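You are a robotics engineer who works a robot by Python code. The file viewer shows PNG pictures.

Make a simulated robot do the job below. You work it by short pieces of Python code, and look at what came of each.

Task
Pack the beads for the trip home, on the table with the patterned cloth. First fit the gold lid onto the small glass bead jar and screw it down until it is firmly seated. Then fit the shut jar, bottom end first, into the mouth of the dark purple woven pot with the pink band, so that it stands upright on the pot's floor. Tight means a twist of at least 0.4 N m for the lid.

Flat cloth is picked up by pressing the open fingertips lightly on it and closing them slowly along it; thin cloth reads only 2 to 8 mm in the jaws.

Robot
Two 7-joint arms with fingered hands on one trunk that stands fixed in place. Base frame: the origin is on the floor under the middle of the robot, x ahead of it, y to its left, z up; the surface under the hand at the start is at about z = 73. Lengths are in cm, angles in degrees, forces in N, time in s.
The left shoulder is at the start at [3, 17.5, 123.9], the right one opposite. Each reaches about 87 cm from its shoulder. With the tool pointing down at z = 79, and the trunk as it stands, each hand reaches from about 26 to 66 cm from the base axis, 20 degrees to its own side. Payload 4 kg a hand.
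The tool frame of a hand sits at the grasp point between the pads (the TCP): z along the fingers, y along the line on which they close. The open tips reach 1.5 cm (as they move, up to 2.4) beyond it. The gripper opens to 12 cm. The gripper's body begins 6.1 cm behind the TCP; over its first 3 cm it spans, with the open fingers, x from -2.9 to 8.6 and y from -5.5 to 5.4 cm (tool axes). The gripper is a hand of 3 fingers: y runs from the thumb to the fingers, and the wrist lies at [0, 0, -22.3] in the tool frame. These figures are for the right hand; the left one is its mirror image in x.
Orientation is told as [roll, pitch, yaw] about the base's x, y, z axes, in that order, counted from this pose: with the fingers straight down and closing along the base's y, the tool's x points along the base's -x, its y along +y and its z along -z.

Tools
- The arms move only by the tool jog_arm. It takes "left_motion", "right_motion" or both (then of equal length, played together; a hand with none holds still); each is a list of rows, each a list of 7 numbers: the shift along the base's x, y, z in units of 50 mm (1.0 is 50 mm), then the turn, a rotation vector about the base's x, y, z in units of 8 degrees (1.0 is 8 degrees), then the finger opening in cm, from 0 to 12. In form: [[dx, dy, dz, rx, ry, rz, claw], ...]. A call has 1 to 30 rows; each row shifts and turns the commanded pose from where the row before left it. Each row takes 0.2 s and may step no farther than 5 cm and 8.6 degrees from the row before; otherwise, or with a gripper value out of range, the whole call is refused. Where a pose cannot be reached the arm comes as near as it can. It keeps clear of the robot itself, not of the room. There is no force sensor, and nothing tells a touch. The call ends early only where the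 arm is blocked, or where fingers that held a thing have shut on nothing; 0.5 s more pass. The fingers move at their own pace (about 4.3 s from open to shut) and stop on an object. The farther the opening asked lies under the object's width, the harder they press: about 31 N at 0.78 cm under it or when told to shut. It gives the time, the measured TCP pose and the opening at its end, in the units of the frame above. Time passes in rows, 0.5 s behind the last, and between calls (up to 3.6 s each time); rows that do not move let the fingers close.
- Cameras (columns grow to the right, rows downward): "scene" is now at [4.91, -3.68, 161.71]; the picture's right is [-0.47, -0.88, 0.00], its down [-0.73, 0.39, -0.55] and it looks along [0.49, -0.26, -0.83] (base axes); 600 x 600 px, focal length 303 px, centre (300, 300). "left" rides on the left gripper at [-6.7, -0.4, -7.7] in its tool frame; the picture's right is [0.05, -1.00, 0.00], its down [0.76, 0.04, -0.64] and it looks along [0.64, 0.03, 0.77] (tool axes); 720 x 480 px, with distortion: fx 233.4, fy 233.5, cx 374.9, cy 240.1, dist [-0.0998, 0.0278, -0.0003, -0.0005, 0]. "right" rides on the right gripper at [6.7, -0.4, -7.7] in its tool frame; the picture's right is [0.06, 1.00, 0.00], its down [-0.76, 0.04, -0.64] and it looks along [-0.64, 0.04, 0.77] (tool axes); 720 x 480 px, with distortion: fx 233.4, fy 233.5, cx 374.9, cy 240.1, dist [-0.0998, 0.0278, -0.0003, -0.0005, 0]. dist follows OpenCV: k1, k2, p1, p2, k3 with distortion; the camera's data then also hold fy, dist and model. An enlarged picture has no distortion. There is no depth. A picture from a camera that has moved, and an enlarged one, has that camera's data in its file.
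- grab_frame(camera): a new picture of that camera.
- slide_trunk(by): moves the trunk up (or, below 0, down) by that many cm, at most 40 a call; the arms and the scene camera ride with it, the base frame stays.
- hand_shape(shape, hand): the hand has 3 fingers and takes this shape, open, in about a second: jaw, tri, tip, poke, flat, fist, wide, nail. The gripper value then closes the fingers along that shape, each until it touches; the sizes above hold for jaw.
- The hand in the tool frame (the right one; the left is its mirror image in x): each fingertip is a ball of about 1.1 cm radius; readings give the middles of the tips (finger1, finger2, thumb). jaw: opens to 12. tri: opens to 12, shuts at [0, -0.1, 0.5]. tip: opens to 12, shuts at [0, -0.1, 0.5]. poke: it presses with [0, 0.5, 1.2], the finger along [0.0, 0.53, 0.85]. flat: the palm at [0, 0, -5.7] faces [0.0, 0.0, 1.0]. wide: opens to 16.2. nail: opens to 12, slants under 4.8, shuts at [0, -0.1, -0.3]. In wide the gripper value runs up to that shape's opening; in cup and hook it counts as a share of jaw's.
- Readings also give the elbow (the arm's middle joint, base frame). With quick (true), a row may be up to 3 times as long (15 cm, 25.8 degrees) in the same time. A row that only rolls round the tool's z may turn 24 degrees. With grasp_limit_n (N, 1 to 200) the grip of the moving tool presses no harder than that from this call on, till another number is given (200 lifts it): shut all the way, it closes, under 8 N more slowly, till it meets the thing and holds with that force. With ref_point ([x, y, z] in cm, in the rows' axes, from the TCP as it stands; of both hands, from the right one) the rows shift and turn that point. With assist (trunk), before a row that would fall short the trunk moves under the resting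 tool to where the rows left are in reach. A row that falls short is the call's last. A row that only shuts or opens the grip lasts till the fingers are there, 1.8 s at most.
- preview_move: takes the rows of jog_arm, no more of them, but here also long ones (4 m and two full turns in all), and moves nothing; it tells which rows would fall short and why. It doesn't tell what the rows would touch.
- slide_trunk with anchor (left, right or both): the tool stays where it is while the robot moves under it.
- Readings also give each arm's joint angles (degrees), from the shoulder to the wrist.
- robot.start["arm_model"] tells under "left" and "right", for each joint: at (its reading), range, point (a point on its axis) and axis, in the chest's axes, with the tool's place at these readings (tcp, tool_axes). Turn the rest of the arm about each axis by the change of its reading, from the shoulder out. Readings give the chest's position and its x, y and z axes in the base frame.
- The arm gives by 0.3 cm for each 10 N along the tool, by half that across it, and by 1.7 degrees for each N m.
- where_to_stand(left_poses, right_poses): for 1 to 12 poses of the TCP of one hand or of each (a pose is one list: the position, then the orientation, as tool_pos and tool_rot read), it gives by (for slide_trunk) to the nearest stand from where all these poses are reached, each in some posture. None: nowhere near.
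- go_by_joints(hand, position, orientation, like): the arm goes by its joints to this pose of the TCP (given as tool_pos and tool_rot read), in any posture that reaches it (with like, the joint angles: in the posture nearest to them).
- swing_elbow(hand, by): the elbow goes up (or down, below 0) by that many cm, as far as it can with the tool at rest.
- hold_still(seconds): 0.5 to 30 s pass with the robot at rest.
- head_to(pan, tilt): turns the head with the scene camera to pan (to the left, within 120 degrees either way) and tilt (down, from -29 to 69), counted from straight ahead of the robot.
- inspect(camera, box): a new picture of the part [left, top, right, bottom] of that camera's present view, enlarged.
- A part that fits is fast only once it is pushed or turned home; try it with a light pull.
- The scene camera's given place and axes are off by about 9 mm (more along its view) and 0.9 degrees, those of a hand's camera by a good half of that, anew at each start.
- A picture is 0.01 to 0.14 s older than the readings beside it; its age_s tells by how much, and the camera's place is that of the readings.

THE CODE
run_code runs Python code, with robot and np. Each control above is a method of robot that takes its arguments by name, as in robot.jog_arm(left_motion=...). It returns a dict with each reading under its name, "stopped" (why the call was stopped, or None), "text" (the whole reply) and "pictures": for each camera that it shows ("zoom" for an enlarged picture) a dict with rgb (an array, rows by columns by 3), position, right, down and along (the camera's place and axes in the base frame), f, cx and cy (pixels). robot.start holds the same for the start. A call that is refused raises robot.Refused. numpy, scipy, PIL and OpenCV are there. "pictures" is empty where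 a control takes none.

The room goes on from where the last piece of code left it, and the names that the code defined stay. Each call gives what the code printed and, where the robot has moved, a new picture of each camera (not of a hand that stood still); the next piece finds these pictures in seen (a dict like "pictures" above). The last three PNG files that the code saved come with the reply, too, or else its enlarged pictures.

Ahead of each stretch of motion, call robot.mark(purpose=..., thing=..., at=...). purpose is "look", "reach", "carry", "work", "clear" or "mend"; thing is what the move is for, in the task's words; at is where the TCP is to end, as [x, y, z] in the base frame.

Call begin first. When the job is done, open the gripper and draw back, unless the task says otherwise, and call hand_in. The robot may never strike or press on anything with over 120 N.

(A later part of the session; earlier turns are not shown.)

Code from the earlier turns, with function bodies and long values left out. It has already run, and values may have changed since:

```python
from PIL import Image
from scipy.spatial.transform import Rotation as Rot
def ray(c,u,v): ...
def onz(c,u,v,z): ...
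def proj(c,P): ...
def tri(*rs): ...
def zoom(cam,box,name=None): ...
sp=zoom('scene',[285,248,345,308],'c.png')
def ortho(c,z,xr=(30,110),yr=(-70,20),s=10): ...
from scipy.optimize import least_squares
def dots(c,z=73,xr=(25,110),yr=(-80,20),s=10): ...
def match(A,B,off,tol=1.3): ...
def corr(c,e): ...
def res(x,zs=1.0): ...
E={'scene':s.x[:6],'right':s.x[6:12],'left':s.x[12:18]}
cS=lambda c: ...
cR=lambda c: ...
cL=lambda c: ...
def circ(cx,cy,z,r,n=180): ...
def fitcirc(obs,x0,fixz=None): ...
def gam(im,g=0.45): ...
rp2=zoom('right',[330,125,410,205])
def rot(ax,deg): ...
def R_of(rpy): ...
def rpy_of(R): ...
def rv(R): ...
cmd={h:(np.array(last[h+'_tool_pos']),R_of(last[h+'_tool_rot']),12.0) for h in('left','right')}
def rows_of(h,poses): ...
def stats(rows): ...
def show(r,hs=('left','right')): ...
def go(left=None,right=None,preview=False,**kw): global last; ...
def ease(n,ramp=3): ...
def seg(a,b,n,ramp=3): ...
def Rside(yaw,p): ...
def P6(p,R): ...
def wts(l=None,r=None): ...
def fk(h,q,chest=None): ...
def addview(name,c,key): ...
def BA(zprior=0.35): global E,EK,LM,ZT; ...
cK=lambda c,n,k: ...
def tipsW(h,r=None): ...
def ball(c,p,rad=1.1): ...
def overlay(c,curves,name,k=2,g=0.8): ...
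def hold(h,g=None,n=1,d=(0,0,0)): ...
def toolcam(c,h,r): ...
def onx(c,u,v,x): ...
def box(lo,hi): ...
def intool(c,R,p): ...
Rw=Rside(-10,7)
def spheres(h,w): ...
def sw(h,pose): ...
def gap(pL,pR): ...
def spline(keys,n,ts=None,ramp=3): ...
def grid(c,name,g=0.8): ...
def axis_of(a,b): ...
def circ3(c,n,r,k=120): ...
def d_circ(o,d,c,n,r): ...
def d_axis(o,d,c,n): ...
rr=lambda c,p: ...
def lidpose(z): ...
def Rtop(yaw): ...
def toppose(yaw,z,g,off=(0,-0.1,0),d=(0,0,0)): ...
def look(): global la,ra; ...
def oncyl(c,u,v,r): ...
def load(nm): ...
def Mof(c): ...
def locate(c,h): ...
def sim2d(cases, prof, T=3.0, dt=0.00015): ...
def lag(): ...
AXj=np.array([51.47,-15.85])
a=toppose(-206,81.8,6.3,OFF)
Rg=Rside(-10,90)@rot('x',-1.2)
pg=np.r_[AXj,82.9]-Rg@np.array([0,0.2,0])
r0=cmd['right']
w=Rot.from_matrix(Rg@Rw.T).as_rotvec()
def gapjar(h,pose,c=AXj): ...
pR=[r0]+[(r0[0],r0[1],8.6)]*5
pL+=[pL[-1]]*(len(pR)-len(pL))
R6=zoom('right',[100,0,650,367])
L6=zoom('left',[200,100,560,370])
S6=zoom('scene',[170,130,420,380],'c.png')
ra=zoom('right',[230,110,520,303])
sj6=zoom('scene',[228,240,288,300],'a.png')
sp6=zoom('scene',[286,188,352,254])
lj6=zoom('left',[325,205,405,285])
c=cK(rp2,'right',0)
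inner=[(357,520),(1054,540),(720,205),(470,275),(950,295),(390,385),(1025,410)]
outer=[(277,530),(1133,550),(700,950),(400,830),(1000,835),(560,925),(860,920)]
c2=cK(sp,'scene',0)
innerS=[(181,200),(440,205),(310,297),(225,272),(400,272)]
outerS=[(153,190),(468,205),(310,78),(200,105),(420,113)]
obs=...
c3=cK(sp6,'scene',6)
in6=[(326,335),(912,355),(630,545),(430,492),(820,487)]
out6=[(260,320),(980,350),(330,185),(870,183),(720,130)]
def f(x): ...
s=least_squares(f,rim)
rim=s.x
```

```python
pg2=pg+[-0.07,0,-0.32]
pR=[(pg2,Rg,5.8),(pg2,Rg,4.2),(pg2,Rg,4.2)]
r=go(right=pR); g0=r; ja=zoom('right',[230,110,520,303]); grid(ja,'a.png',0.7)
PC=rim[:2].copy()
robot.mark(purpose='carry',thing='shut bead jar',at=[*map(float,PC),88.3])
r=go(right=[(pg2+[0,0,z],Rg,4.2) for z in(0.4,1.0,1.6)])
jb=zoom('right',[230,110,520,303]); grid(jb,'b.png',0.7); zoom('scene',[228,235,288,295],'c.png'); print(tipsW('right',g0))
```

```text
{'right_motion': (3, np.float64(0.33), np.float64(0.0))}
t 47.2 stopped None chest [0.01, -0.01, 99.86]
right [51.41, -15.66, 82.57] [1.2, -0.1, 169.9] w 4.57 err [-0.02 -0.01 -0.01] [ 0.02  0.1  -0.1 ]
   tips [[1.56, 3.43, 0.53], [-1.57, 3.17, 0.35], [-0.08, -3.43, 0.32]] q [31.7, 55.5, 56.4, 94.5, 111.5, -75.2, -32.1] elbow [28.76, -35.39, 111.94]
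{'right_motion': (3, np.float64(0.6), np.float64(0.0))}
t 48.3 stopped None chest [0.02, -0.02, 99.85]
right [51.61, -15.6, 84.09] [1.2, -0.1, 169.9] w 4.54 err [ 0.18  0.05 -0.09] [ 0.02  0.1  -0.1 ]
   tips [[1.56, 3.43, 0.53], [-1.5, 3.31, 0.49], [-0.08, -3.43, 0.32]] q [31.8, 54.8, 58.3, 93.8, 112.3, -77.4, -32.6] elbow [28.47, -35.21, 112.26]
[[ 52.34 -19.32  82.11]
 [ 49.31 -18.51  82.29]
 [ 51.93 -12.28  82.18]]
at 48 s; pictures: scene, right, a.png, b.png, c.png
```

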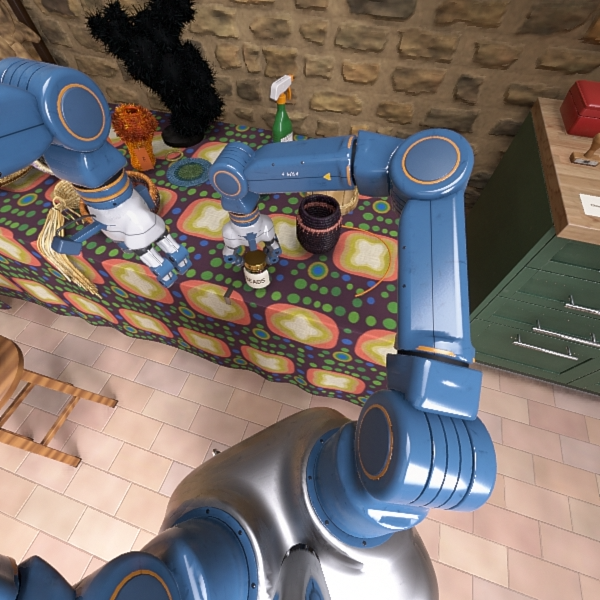

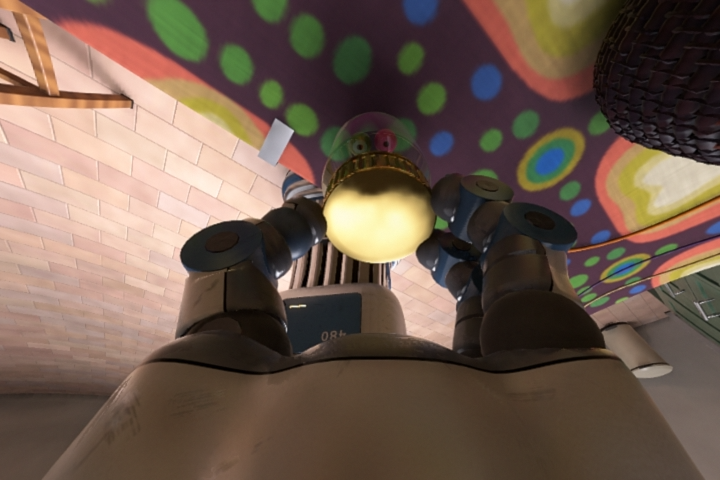

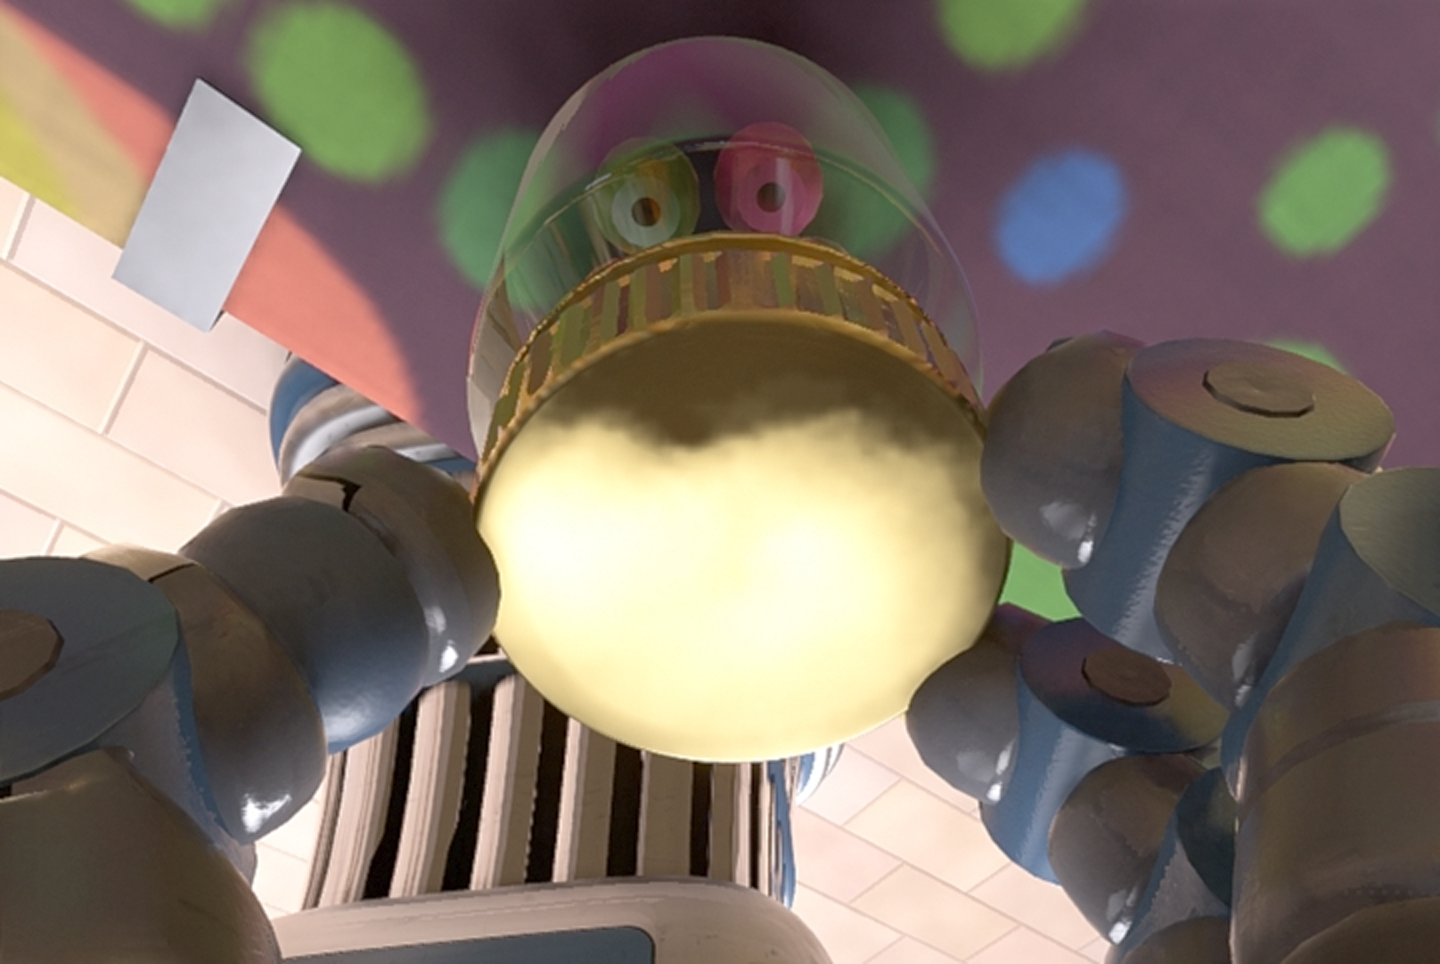

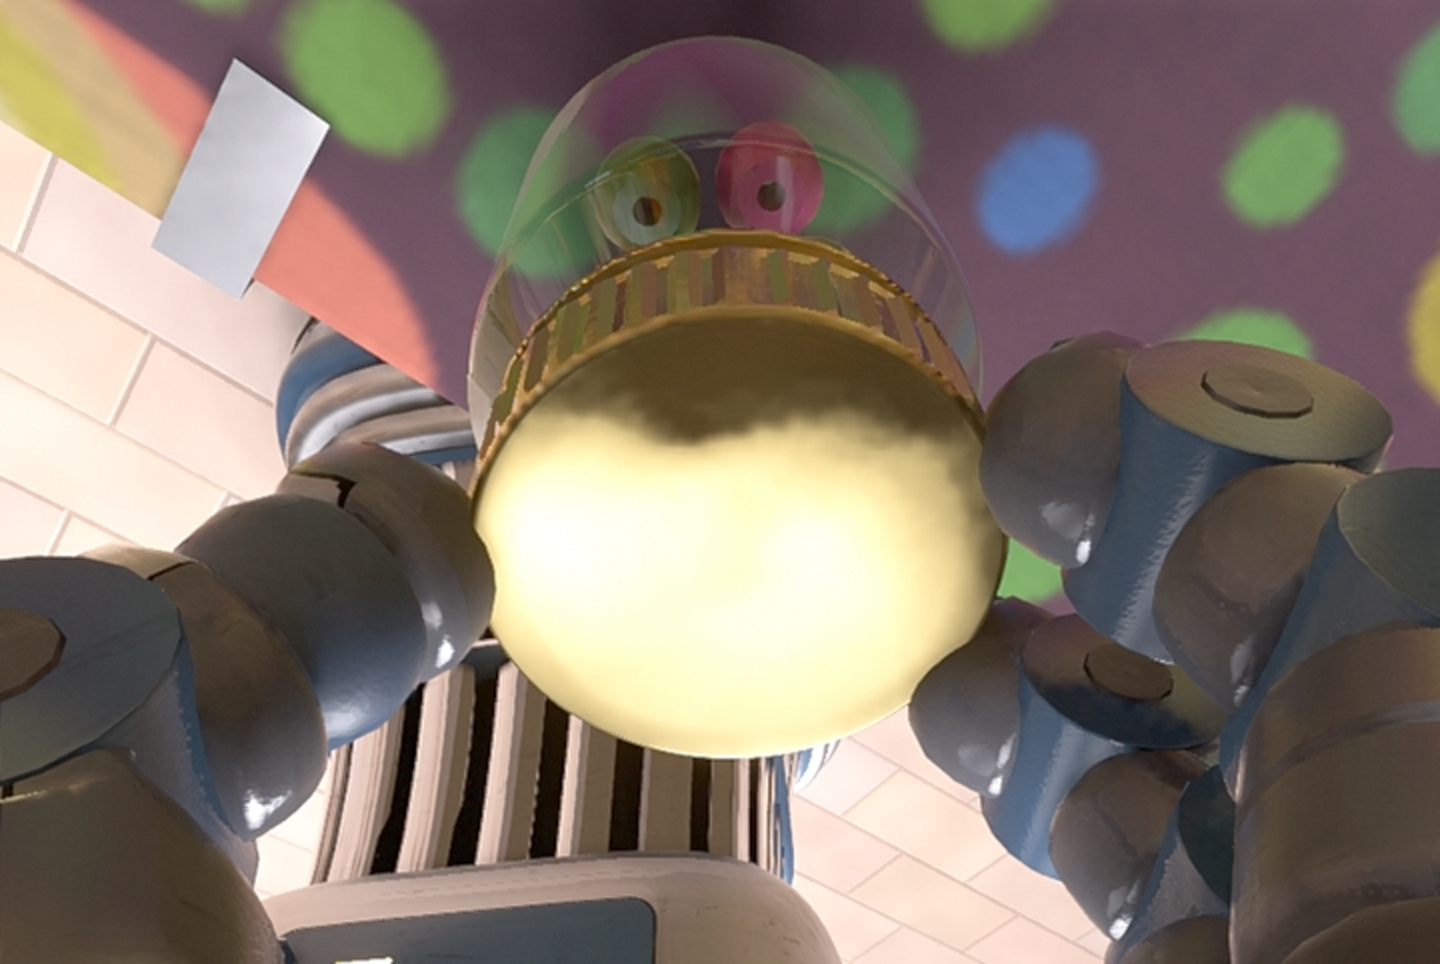

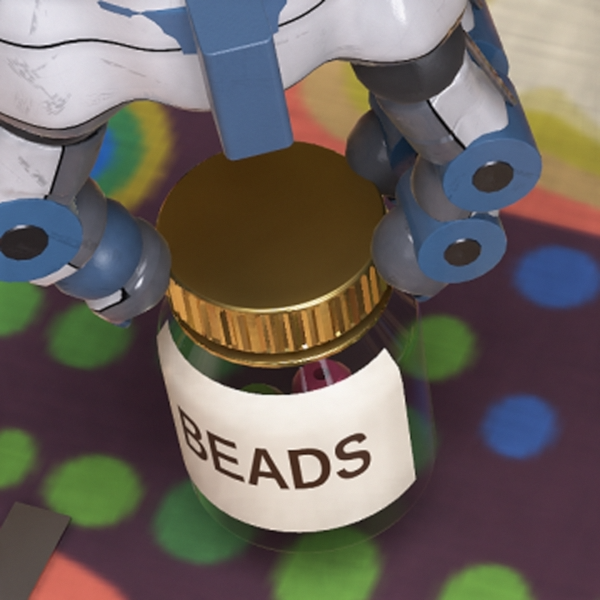

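```python
jc=zoom('right',[230,110,520,303])
def lidedge(z): 
    col=z['rgb'][360:400,360:380].astype(float).mean(1); g=col[:,0]+col[:,1]; return 360+int(np.argmin(np.diff(g)))
print('lid edge px',lidedge(ja),lidedge(jb),lidedge(jc))
offp=pg2[:2]-np.array([51.45,-15.81]); P=PC+offp
keys=[cmd['right'],(pg2+[0.5,-2,11.5],Rg,4.2),(np.array([53.6,-24,98.0]),Rg,4.2),(np.r_[P+[-0.4,1.6],98.3],Rg,4.2),(np.r_[P,97.2],Rg,4.2)]
pR=spline(keys,16,ramp=3)+seg(keys[-1],(np.r_[P,89.3],Rg,4.2),8)
for p in pR: print(np.round(np.linalg.norm(p[0][:2]-P),1),np.round(p[0][2]-9.55,1),end=' | ')
pv=go(right=pR,preview=True)
if pv['text'].startswith('every row') and abs(lidedge(jb)-lidedge(jc))<=1:
    r=go(right=pR)
    R7=zoom('right',[0,0,720,380]); L7=zoom('left',[200,100,560,370]); S7=zoom('scene',[170,130,420,380])
    print(addview('right',R7,7),addview('left',L7,7),addview('scene',S7,7)); BA()
    ra=zoom('right',[210,70,540,320]); overlay(cK(ra,'right',7),[circ(*rim[:3],4.06),circ(*rim[:3],4.98),circ(*PC,89.3-0.55,2.7)],'a.png',g=0.55)
    la=zoom('left',[295,280,395,365]); grid(la,'b.png',0.6)
    sa=zoom('scene',[286,175,352,241]); Image.fromarray(gam(sa['rgb'],0.55)).resize((1200,1200),Image.BICUBIC).save('c.png')
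```

```text
lid edge px 380 378 378
21.1 75.6 | 21.0 77.4 | 20.6 79.9 | 20.1 82.1 | 19.4 83.9 | 18.4 85.4 | 16.8 86.9 | 14.6 87.9 | 12.5 88.5 | 10.2 88.6 | 7.5 88.7 | 4.9 88.7 | 2.7 88.7 | 1.1 88.6 | 0.3 88.0 | 0.0 87.6 | 0.0 87.2 | 0.0 86.3 | 0.0 85.0 | 0.0 83.7 | 0.0 82.4 | 0.0 81.1 | 0.0 80.2 | 0.0 79.8 | {'right_motion': (24, np.float64(2.64), np.float64(0.0))}
every row is in reach
right fingertips at the last pose, as now bent (base frame): [[58.1, -39.6, 88.8], [55.0, -39.0, 88.8], [57.7, -32.7, 88.8]]
{'right_motion': (24, np.float64(2.64), np.float64(0.0))}
t 53.6 stopped None chest [0.01, -0.01, 99.88]
right [57.18, -35.91, 89.3] [1.2, -0.1, 169.9] w 4.52 err [0.14 0.14 0.  ] [ 0.02  0.1  -0.1 ]
   tips [[1.51, 3.44, 0.55], [-1.5, 3.31, 0.49], [-0.08, -3.43, 0.32]] q [40.8, 54.8, 60.4, 63.4, 113.6, -88.5, -68.0] elbow [26.36, -38.88, 110.99]
47 71 85
scene [-0.13  0.01 -0.04 -0.43 -0.52 -0.68] +- [0.06 0.05 0.1  0.04 0.04 0.05]
right [ 0.03  0.61 -0.57 -0.14  0.12  0.17] +- [0.04 0.04 0.05 0.03 0.03 0.05]
left [ 0.32  0.08 -0.28 -0.08  0.28 -0.43] +- [0.04 0.04 0.06 0.04 0.04 0.05]
ZT 73.07 +- 0.05 rms 0.017 max per-view 0.13
at 54 s; pictures: scene, right, a.png, b.png, c.png
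```

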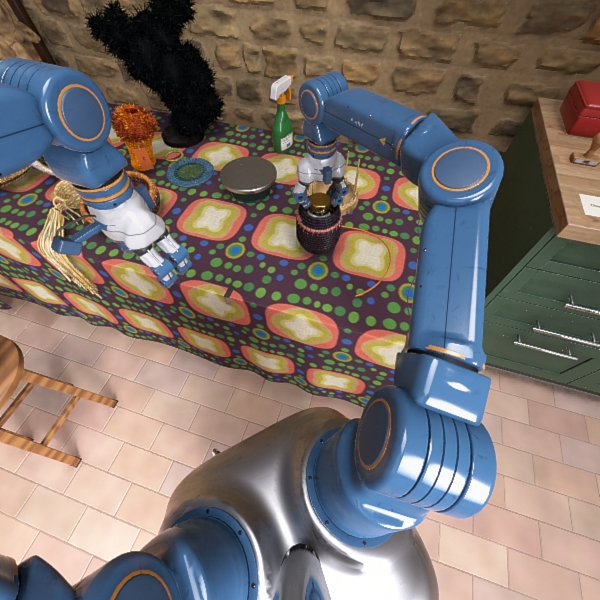

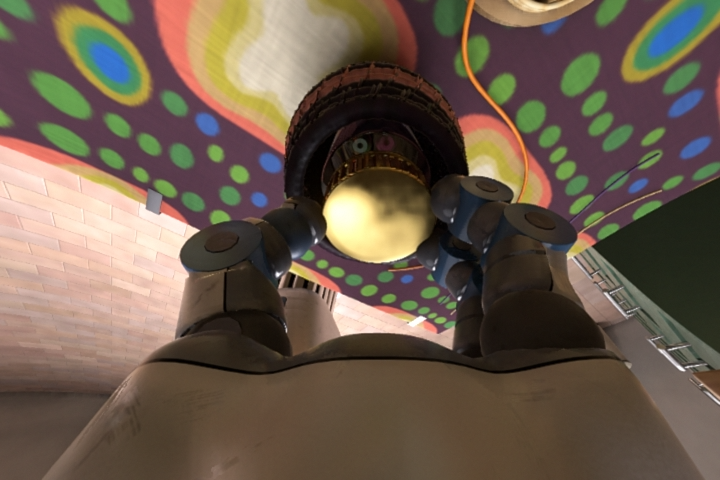

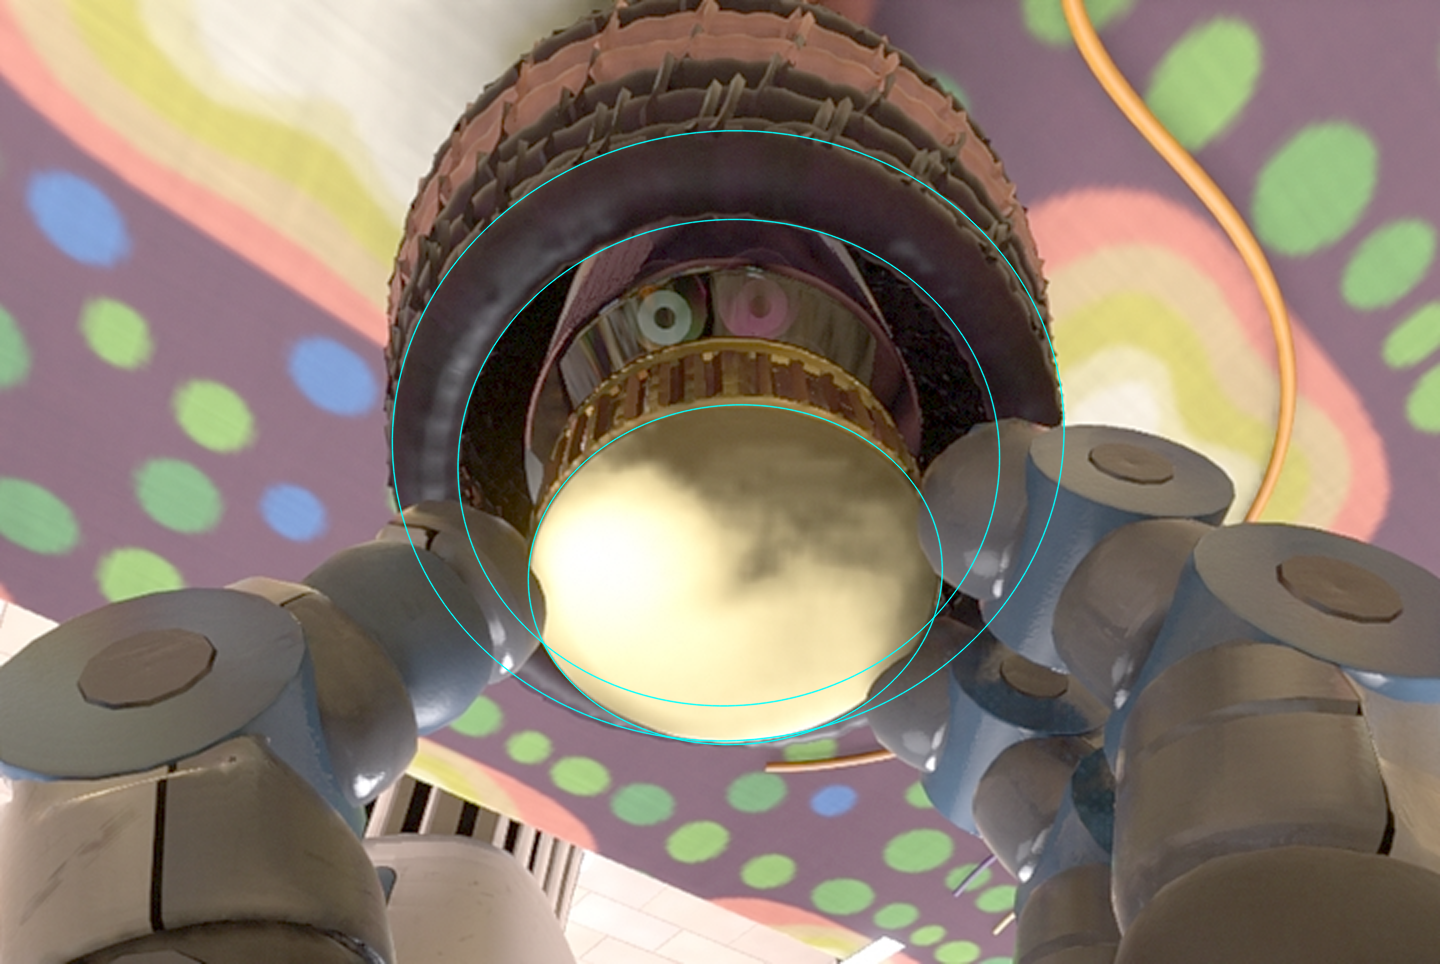

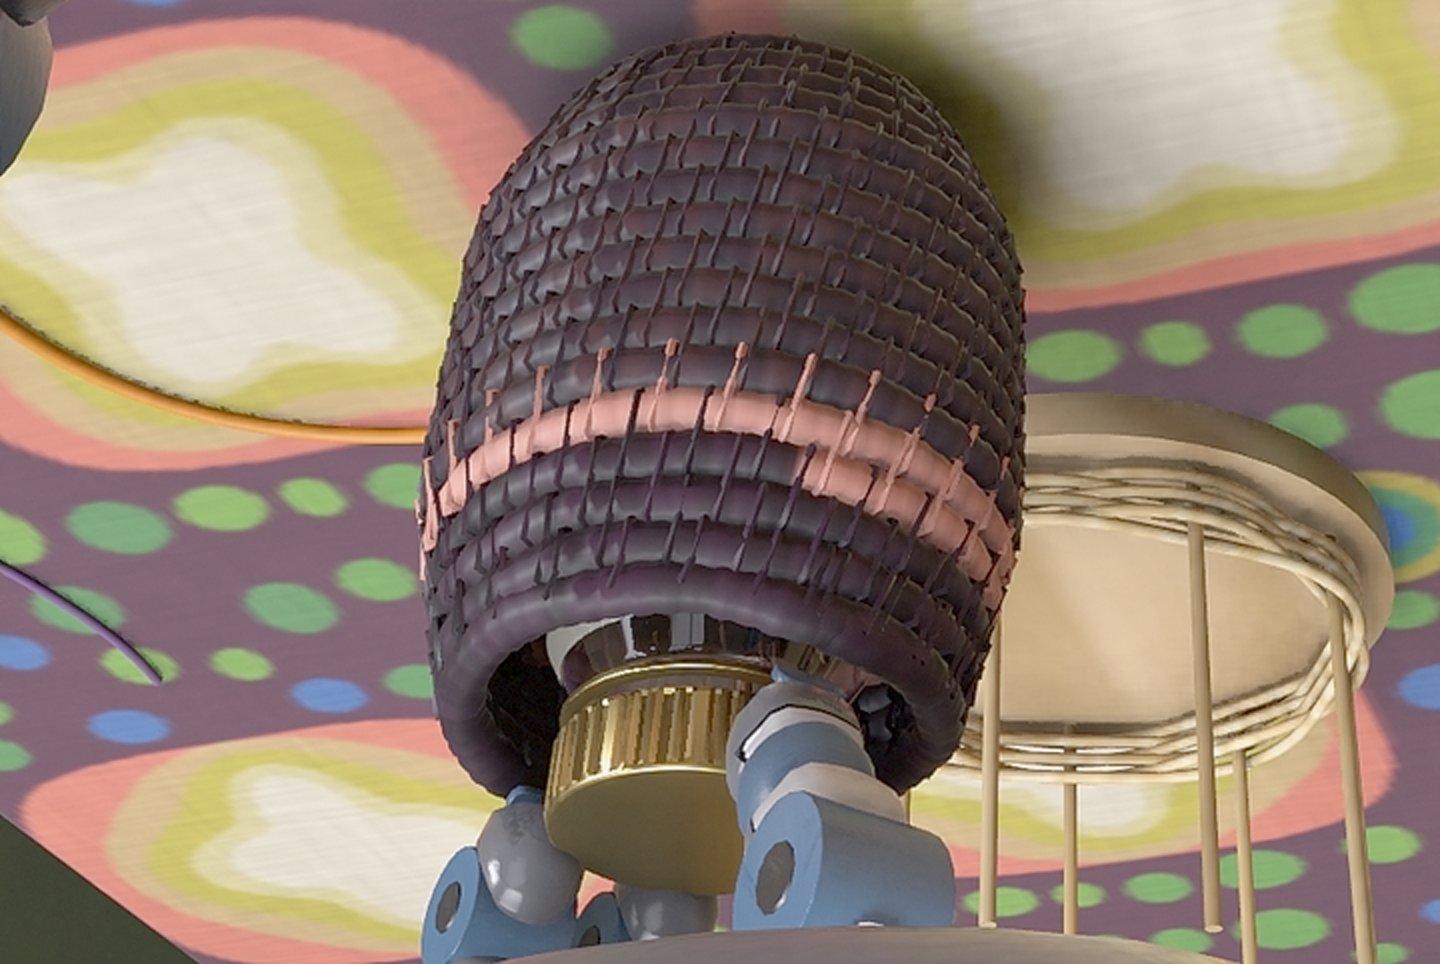

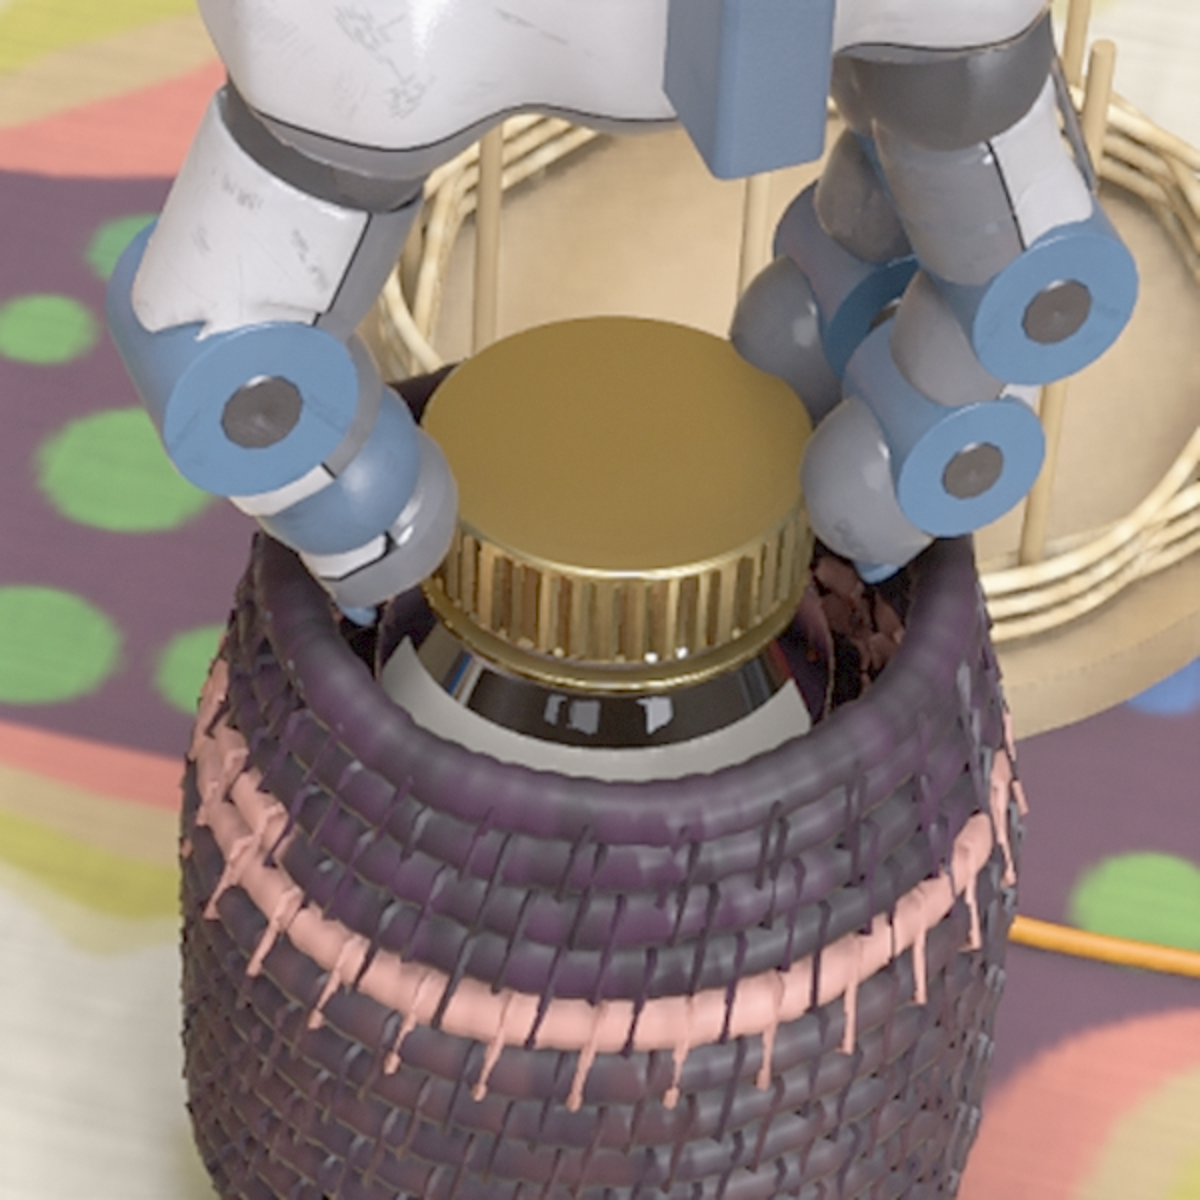

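```python
P2=P+[-0.03,0.02]
pR=[(np.r_[P2,z],Rg,4.2) for z in(88.95,88.65,88.45,88.35,88.35)]+[(np.r_[P2,88.35],Rg,5.35)]
r=go(right=pR)
ra=zoom('right',[210,70,540,320]); overlay(cK(ra,'right',7),[circ(*rim[:3],4.06),circ(*PC,82.85,2.7)],'a.png',g=0.55)
la=zoom('left',[295,280,395,365]); grid(la,'b.png',0.6)
sa=zoom('scene',[286,175,352,241]); overlay(cK(sa,'scene',7),[circ(*rim[:3],4.06),circ(*PC,82.85,2.7)],'c.png',g=0.55)
```

```text
{'right_motion': (6, np.float64(0.35), np.float64(0.0))}
t 55.9 stopped None chest [-0.01, -0.01, 99.88]
right [57.04, -35.99, 88.37] [1.2, -0.1, 169.9] w 5.26 err [0.03 0.04 0.02] [ 0.02  0.1  -0.1 ]
   tips [[1.51, 3.74, 0.44], [-1.44, 3.65, 0.53], [-0.04, -3.71, 0.3]] q [41.3, 55.3, 60.1, 64.2, 113.2, -87.4, -67.6] elbow [26.32, -38.54, 110.84]
at 56 s; pictures: scene, right, a.png, b.png, c.png
```

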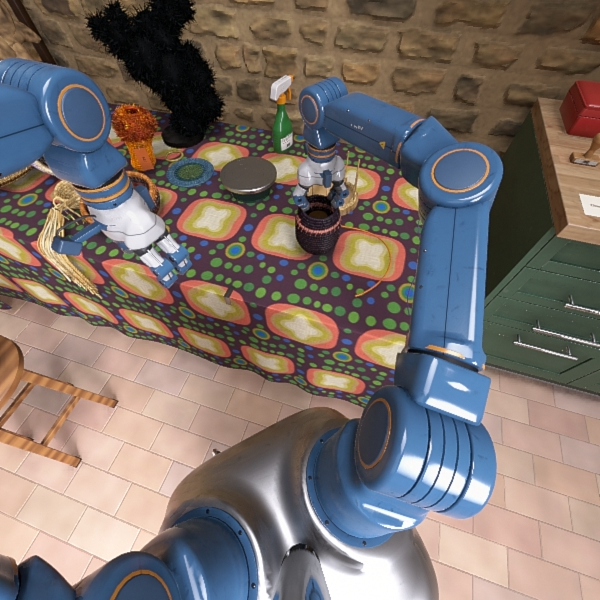

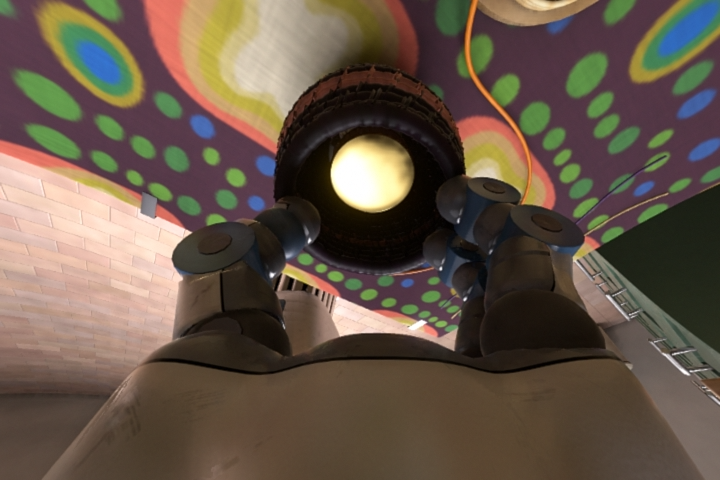

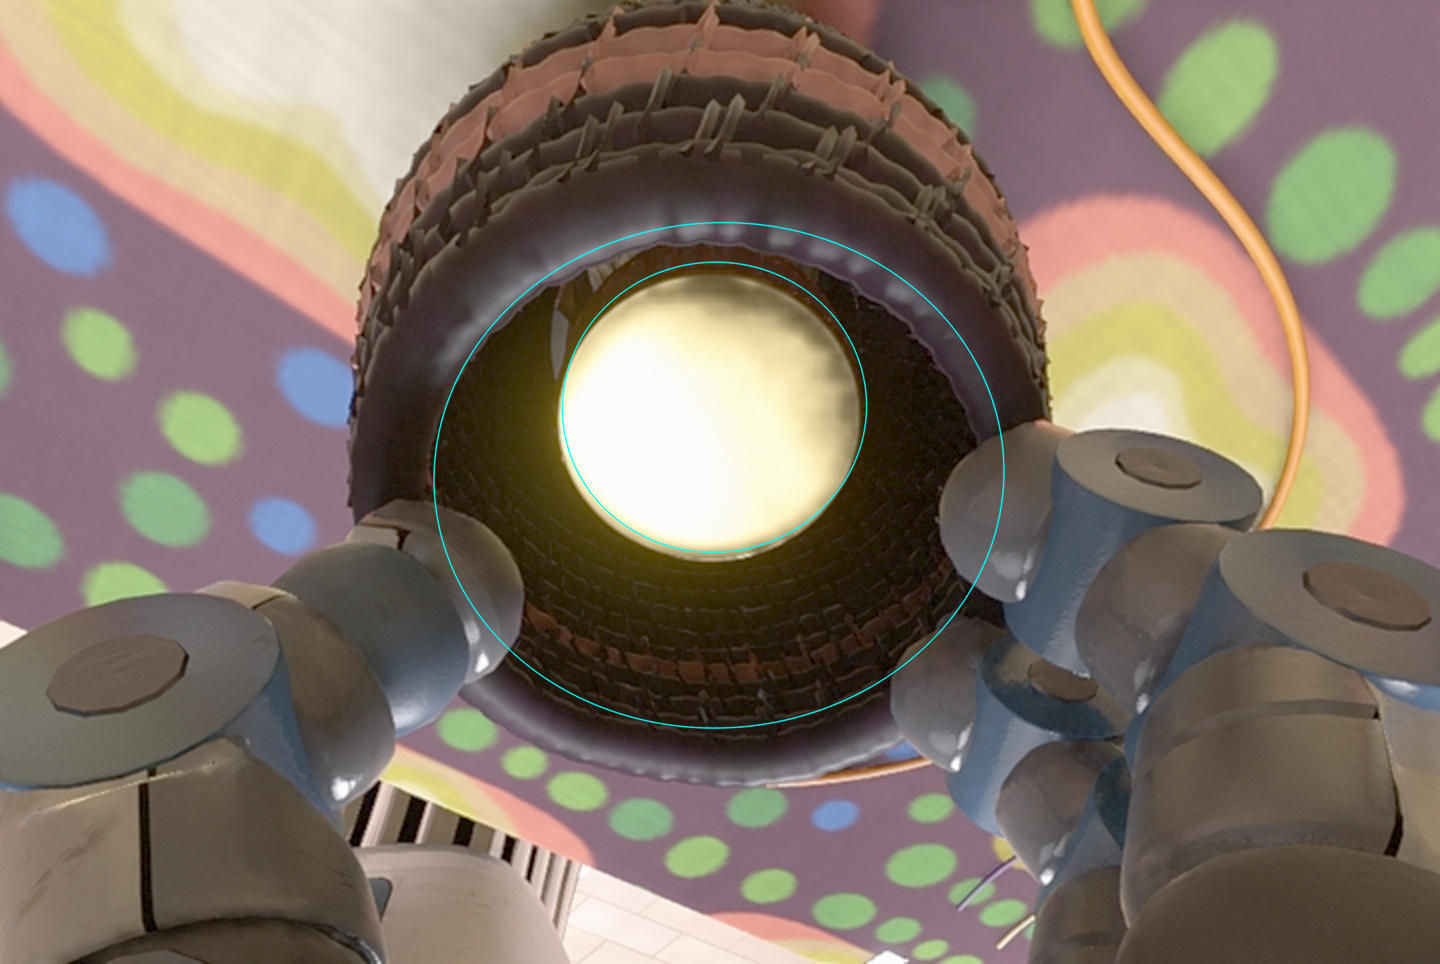

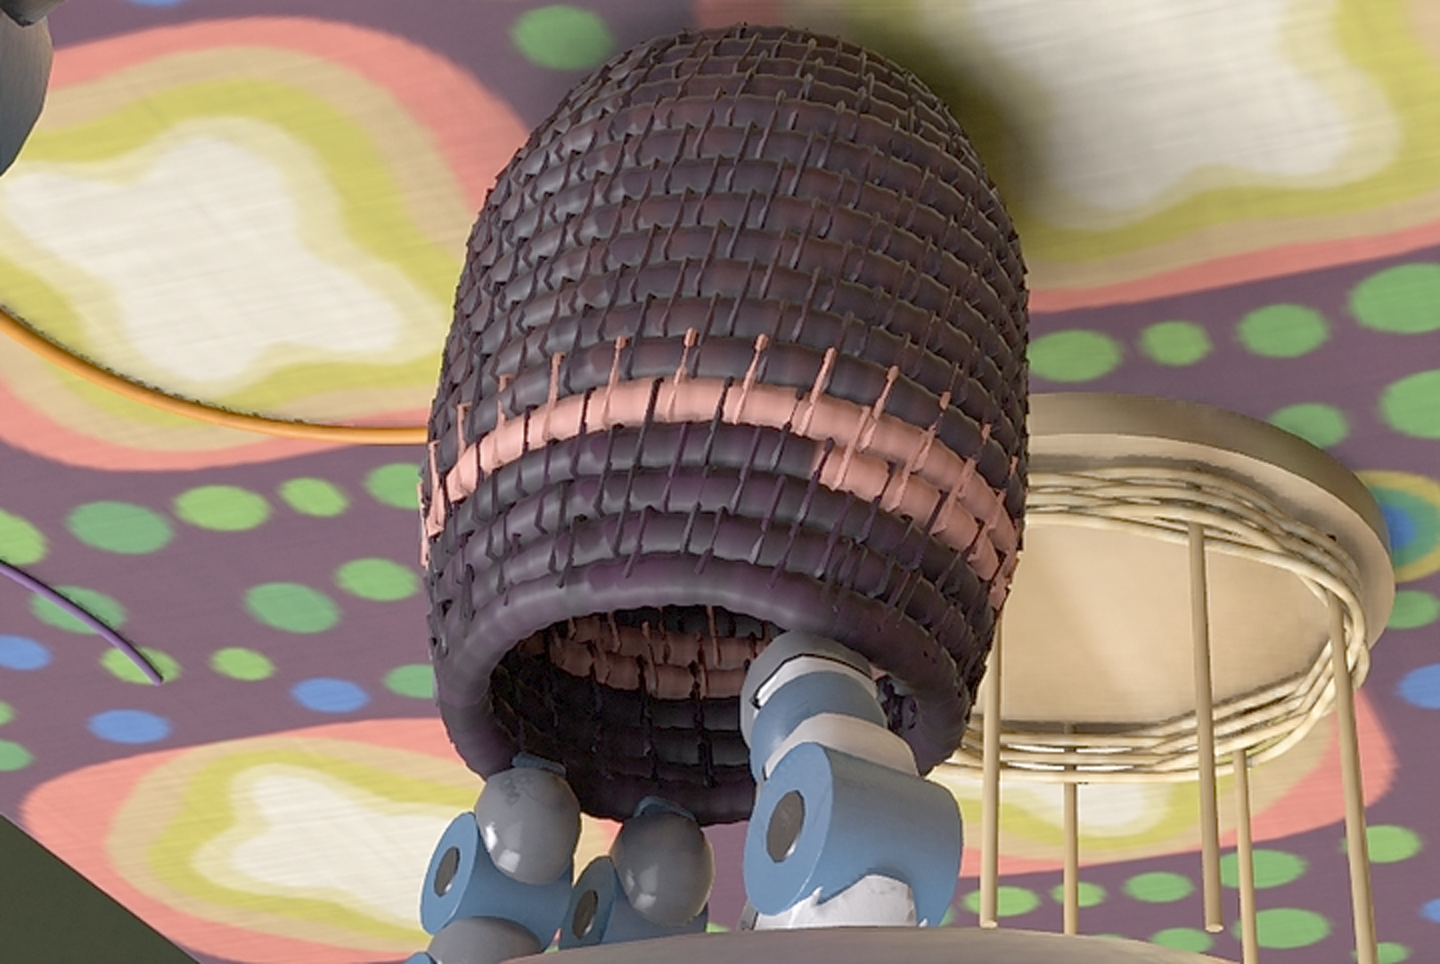

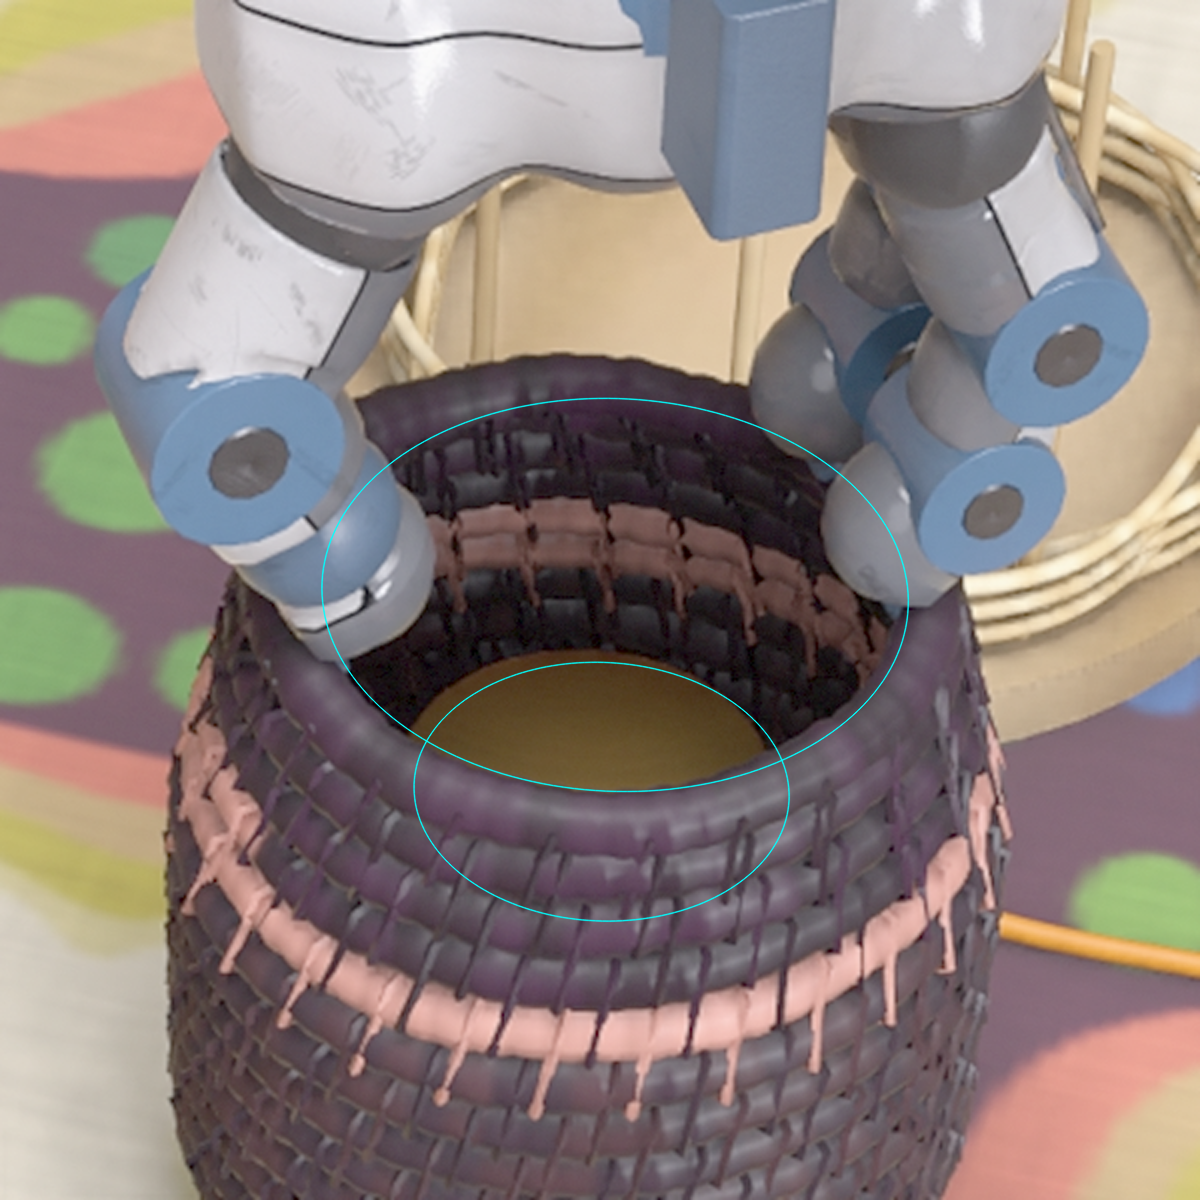

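```python
ra7,sa7=ra,sa
end=np.array([49.5,-35.2,102.])
robot.mark(purpose='clear',thing='shut bead jar in the dark purple woven pot',at=[*map(float,end)])
k1=(cmd['right'][0]+[0,0,3],Rg,5.35)
pR=spline([cmd['right'],k1,(end,Rg,9.0)],10)
r=go(right=pR)
R8=zoom('right',[0,0,720,380]); S8=zoom('scene',[130,100,440,410],'c.png')
print(addview('right',R8,8),addview('scene',S8,8)); BA()
u,v=proj(cR(robot.grab_frame(camera='right')['pictures']['right']),[*PC,83])[0]; print(u,v)
ra=zoom('right',[int(u-85),max(0,int(v-75)),int(u+85),int(v+75)]); grid(ra,'a.png',0.5)
sa=zoom('scene',[286,185,352,251]); grid(sa,'b.png',0.55)
```

```text
{'right_motion': (10, np.float64(2.68), np.float64(0.0))}
t 58.5 stopped None chest [-0.0, -0.01, 99.88]
right [49.66, -35.19, 101.93] [1.2, -0.1, 169.9] w 8.92 err [ 0.16  0.01 -0.07] [ 0.02  0.1  -0.1 ]
   tips [[1.53, 5.52, 0.6], [-1.47, 5.46, 0.43], [-0.06, -5.8, 0.3]] q [49.0, 37.3, 68.8, 74.6, 125.0, -95.5, -66.0] elbow [19.6, -39.32, 119.21]
59 89
scene [-0.15  0.01 -0.03 -0.44 -0.52 -0.67] +- [0.06 0.05 0.1  0.03 0.04 0.05]
right [ 0.04  0.61 -0.57 -0.13  0.13  0.19] +- [0.04 0.03 0.05 0.03 0.03 0.04]
left [ 0.32  0.07 -0.27 -0.08  0.28 -0.42] +- [0.04 0.04 0.06 0.04 0.04 0.05]
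ZT 73.07 +- 0.05 rms 0.016 max per-view 0.13
373.04388669438316 40.95908862167971
at 59 s; pictures: scene, right, c.png, a.png, b.png
```

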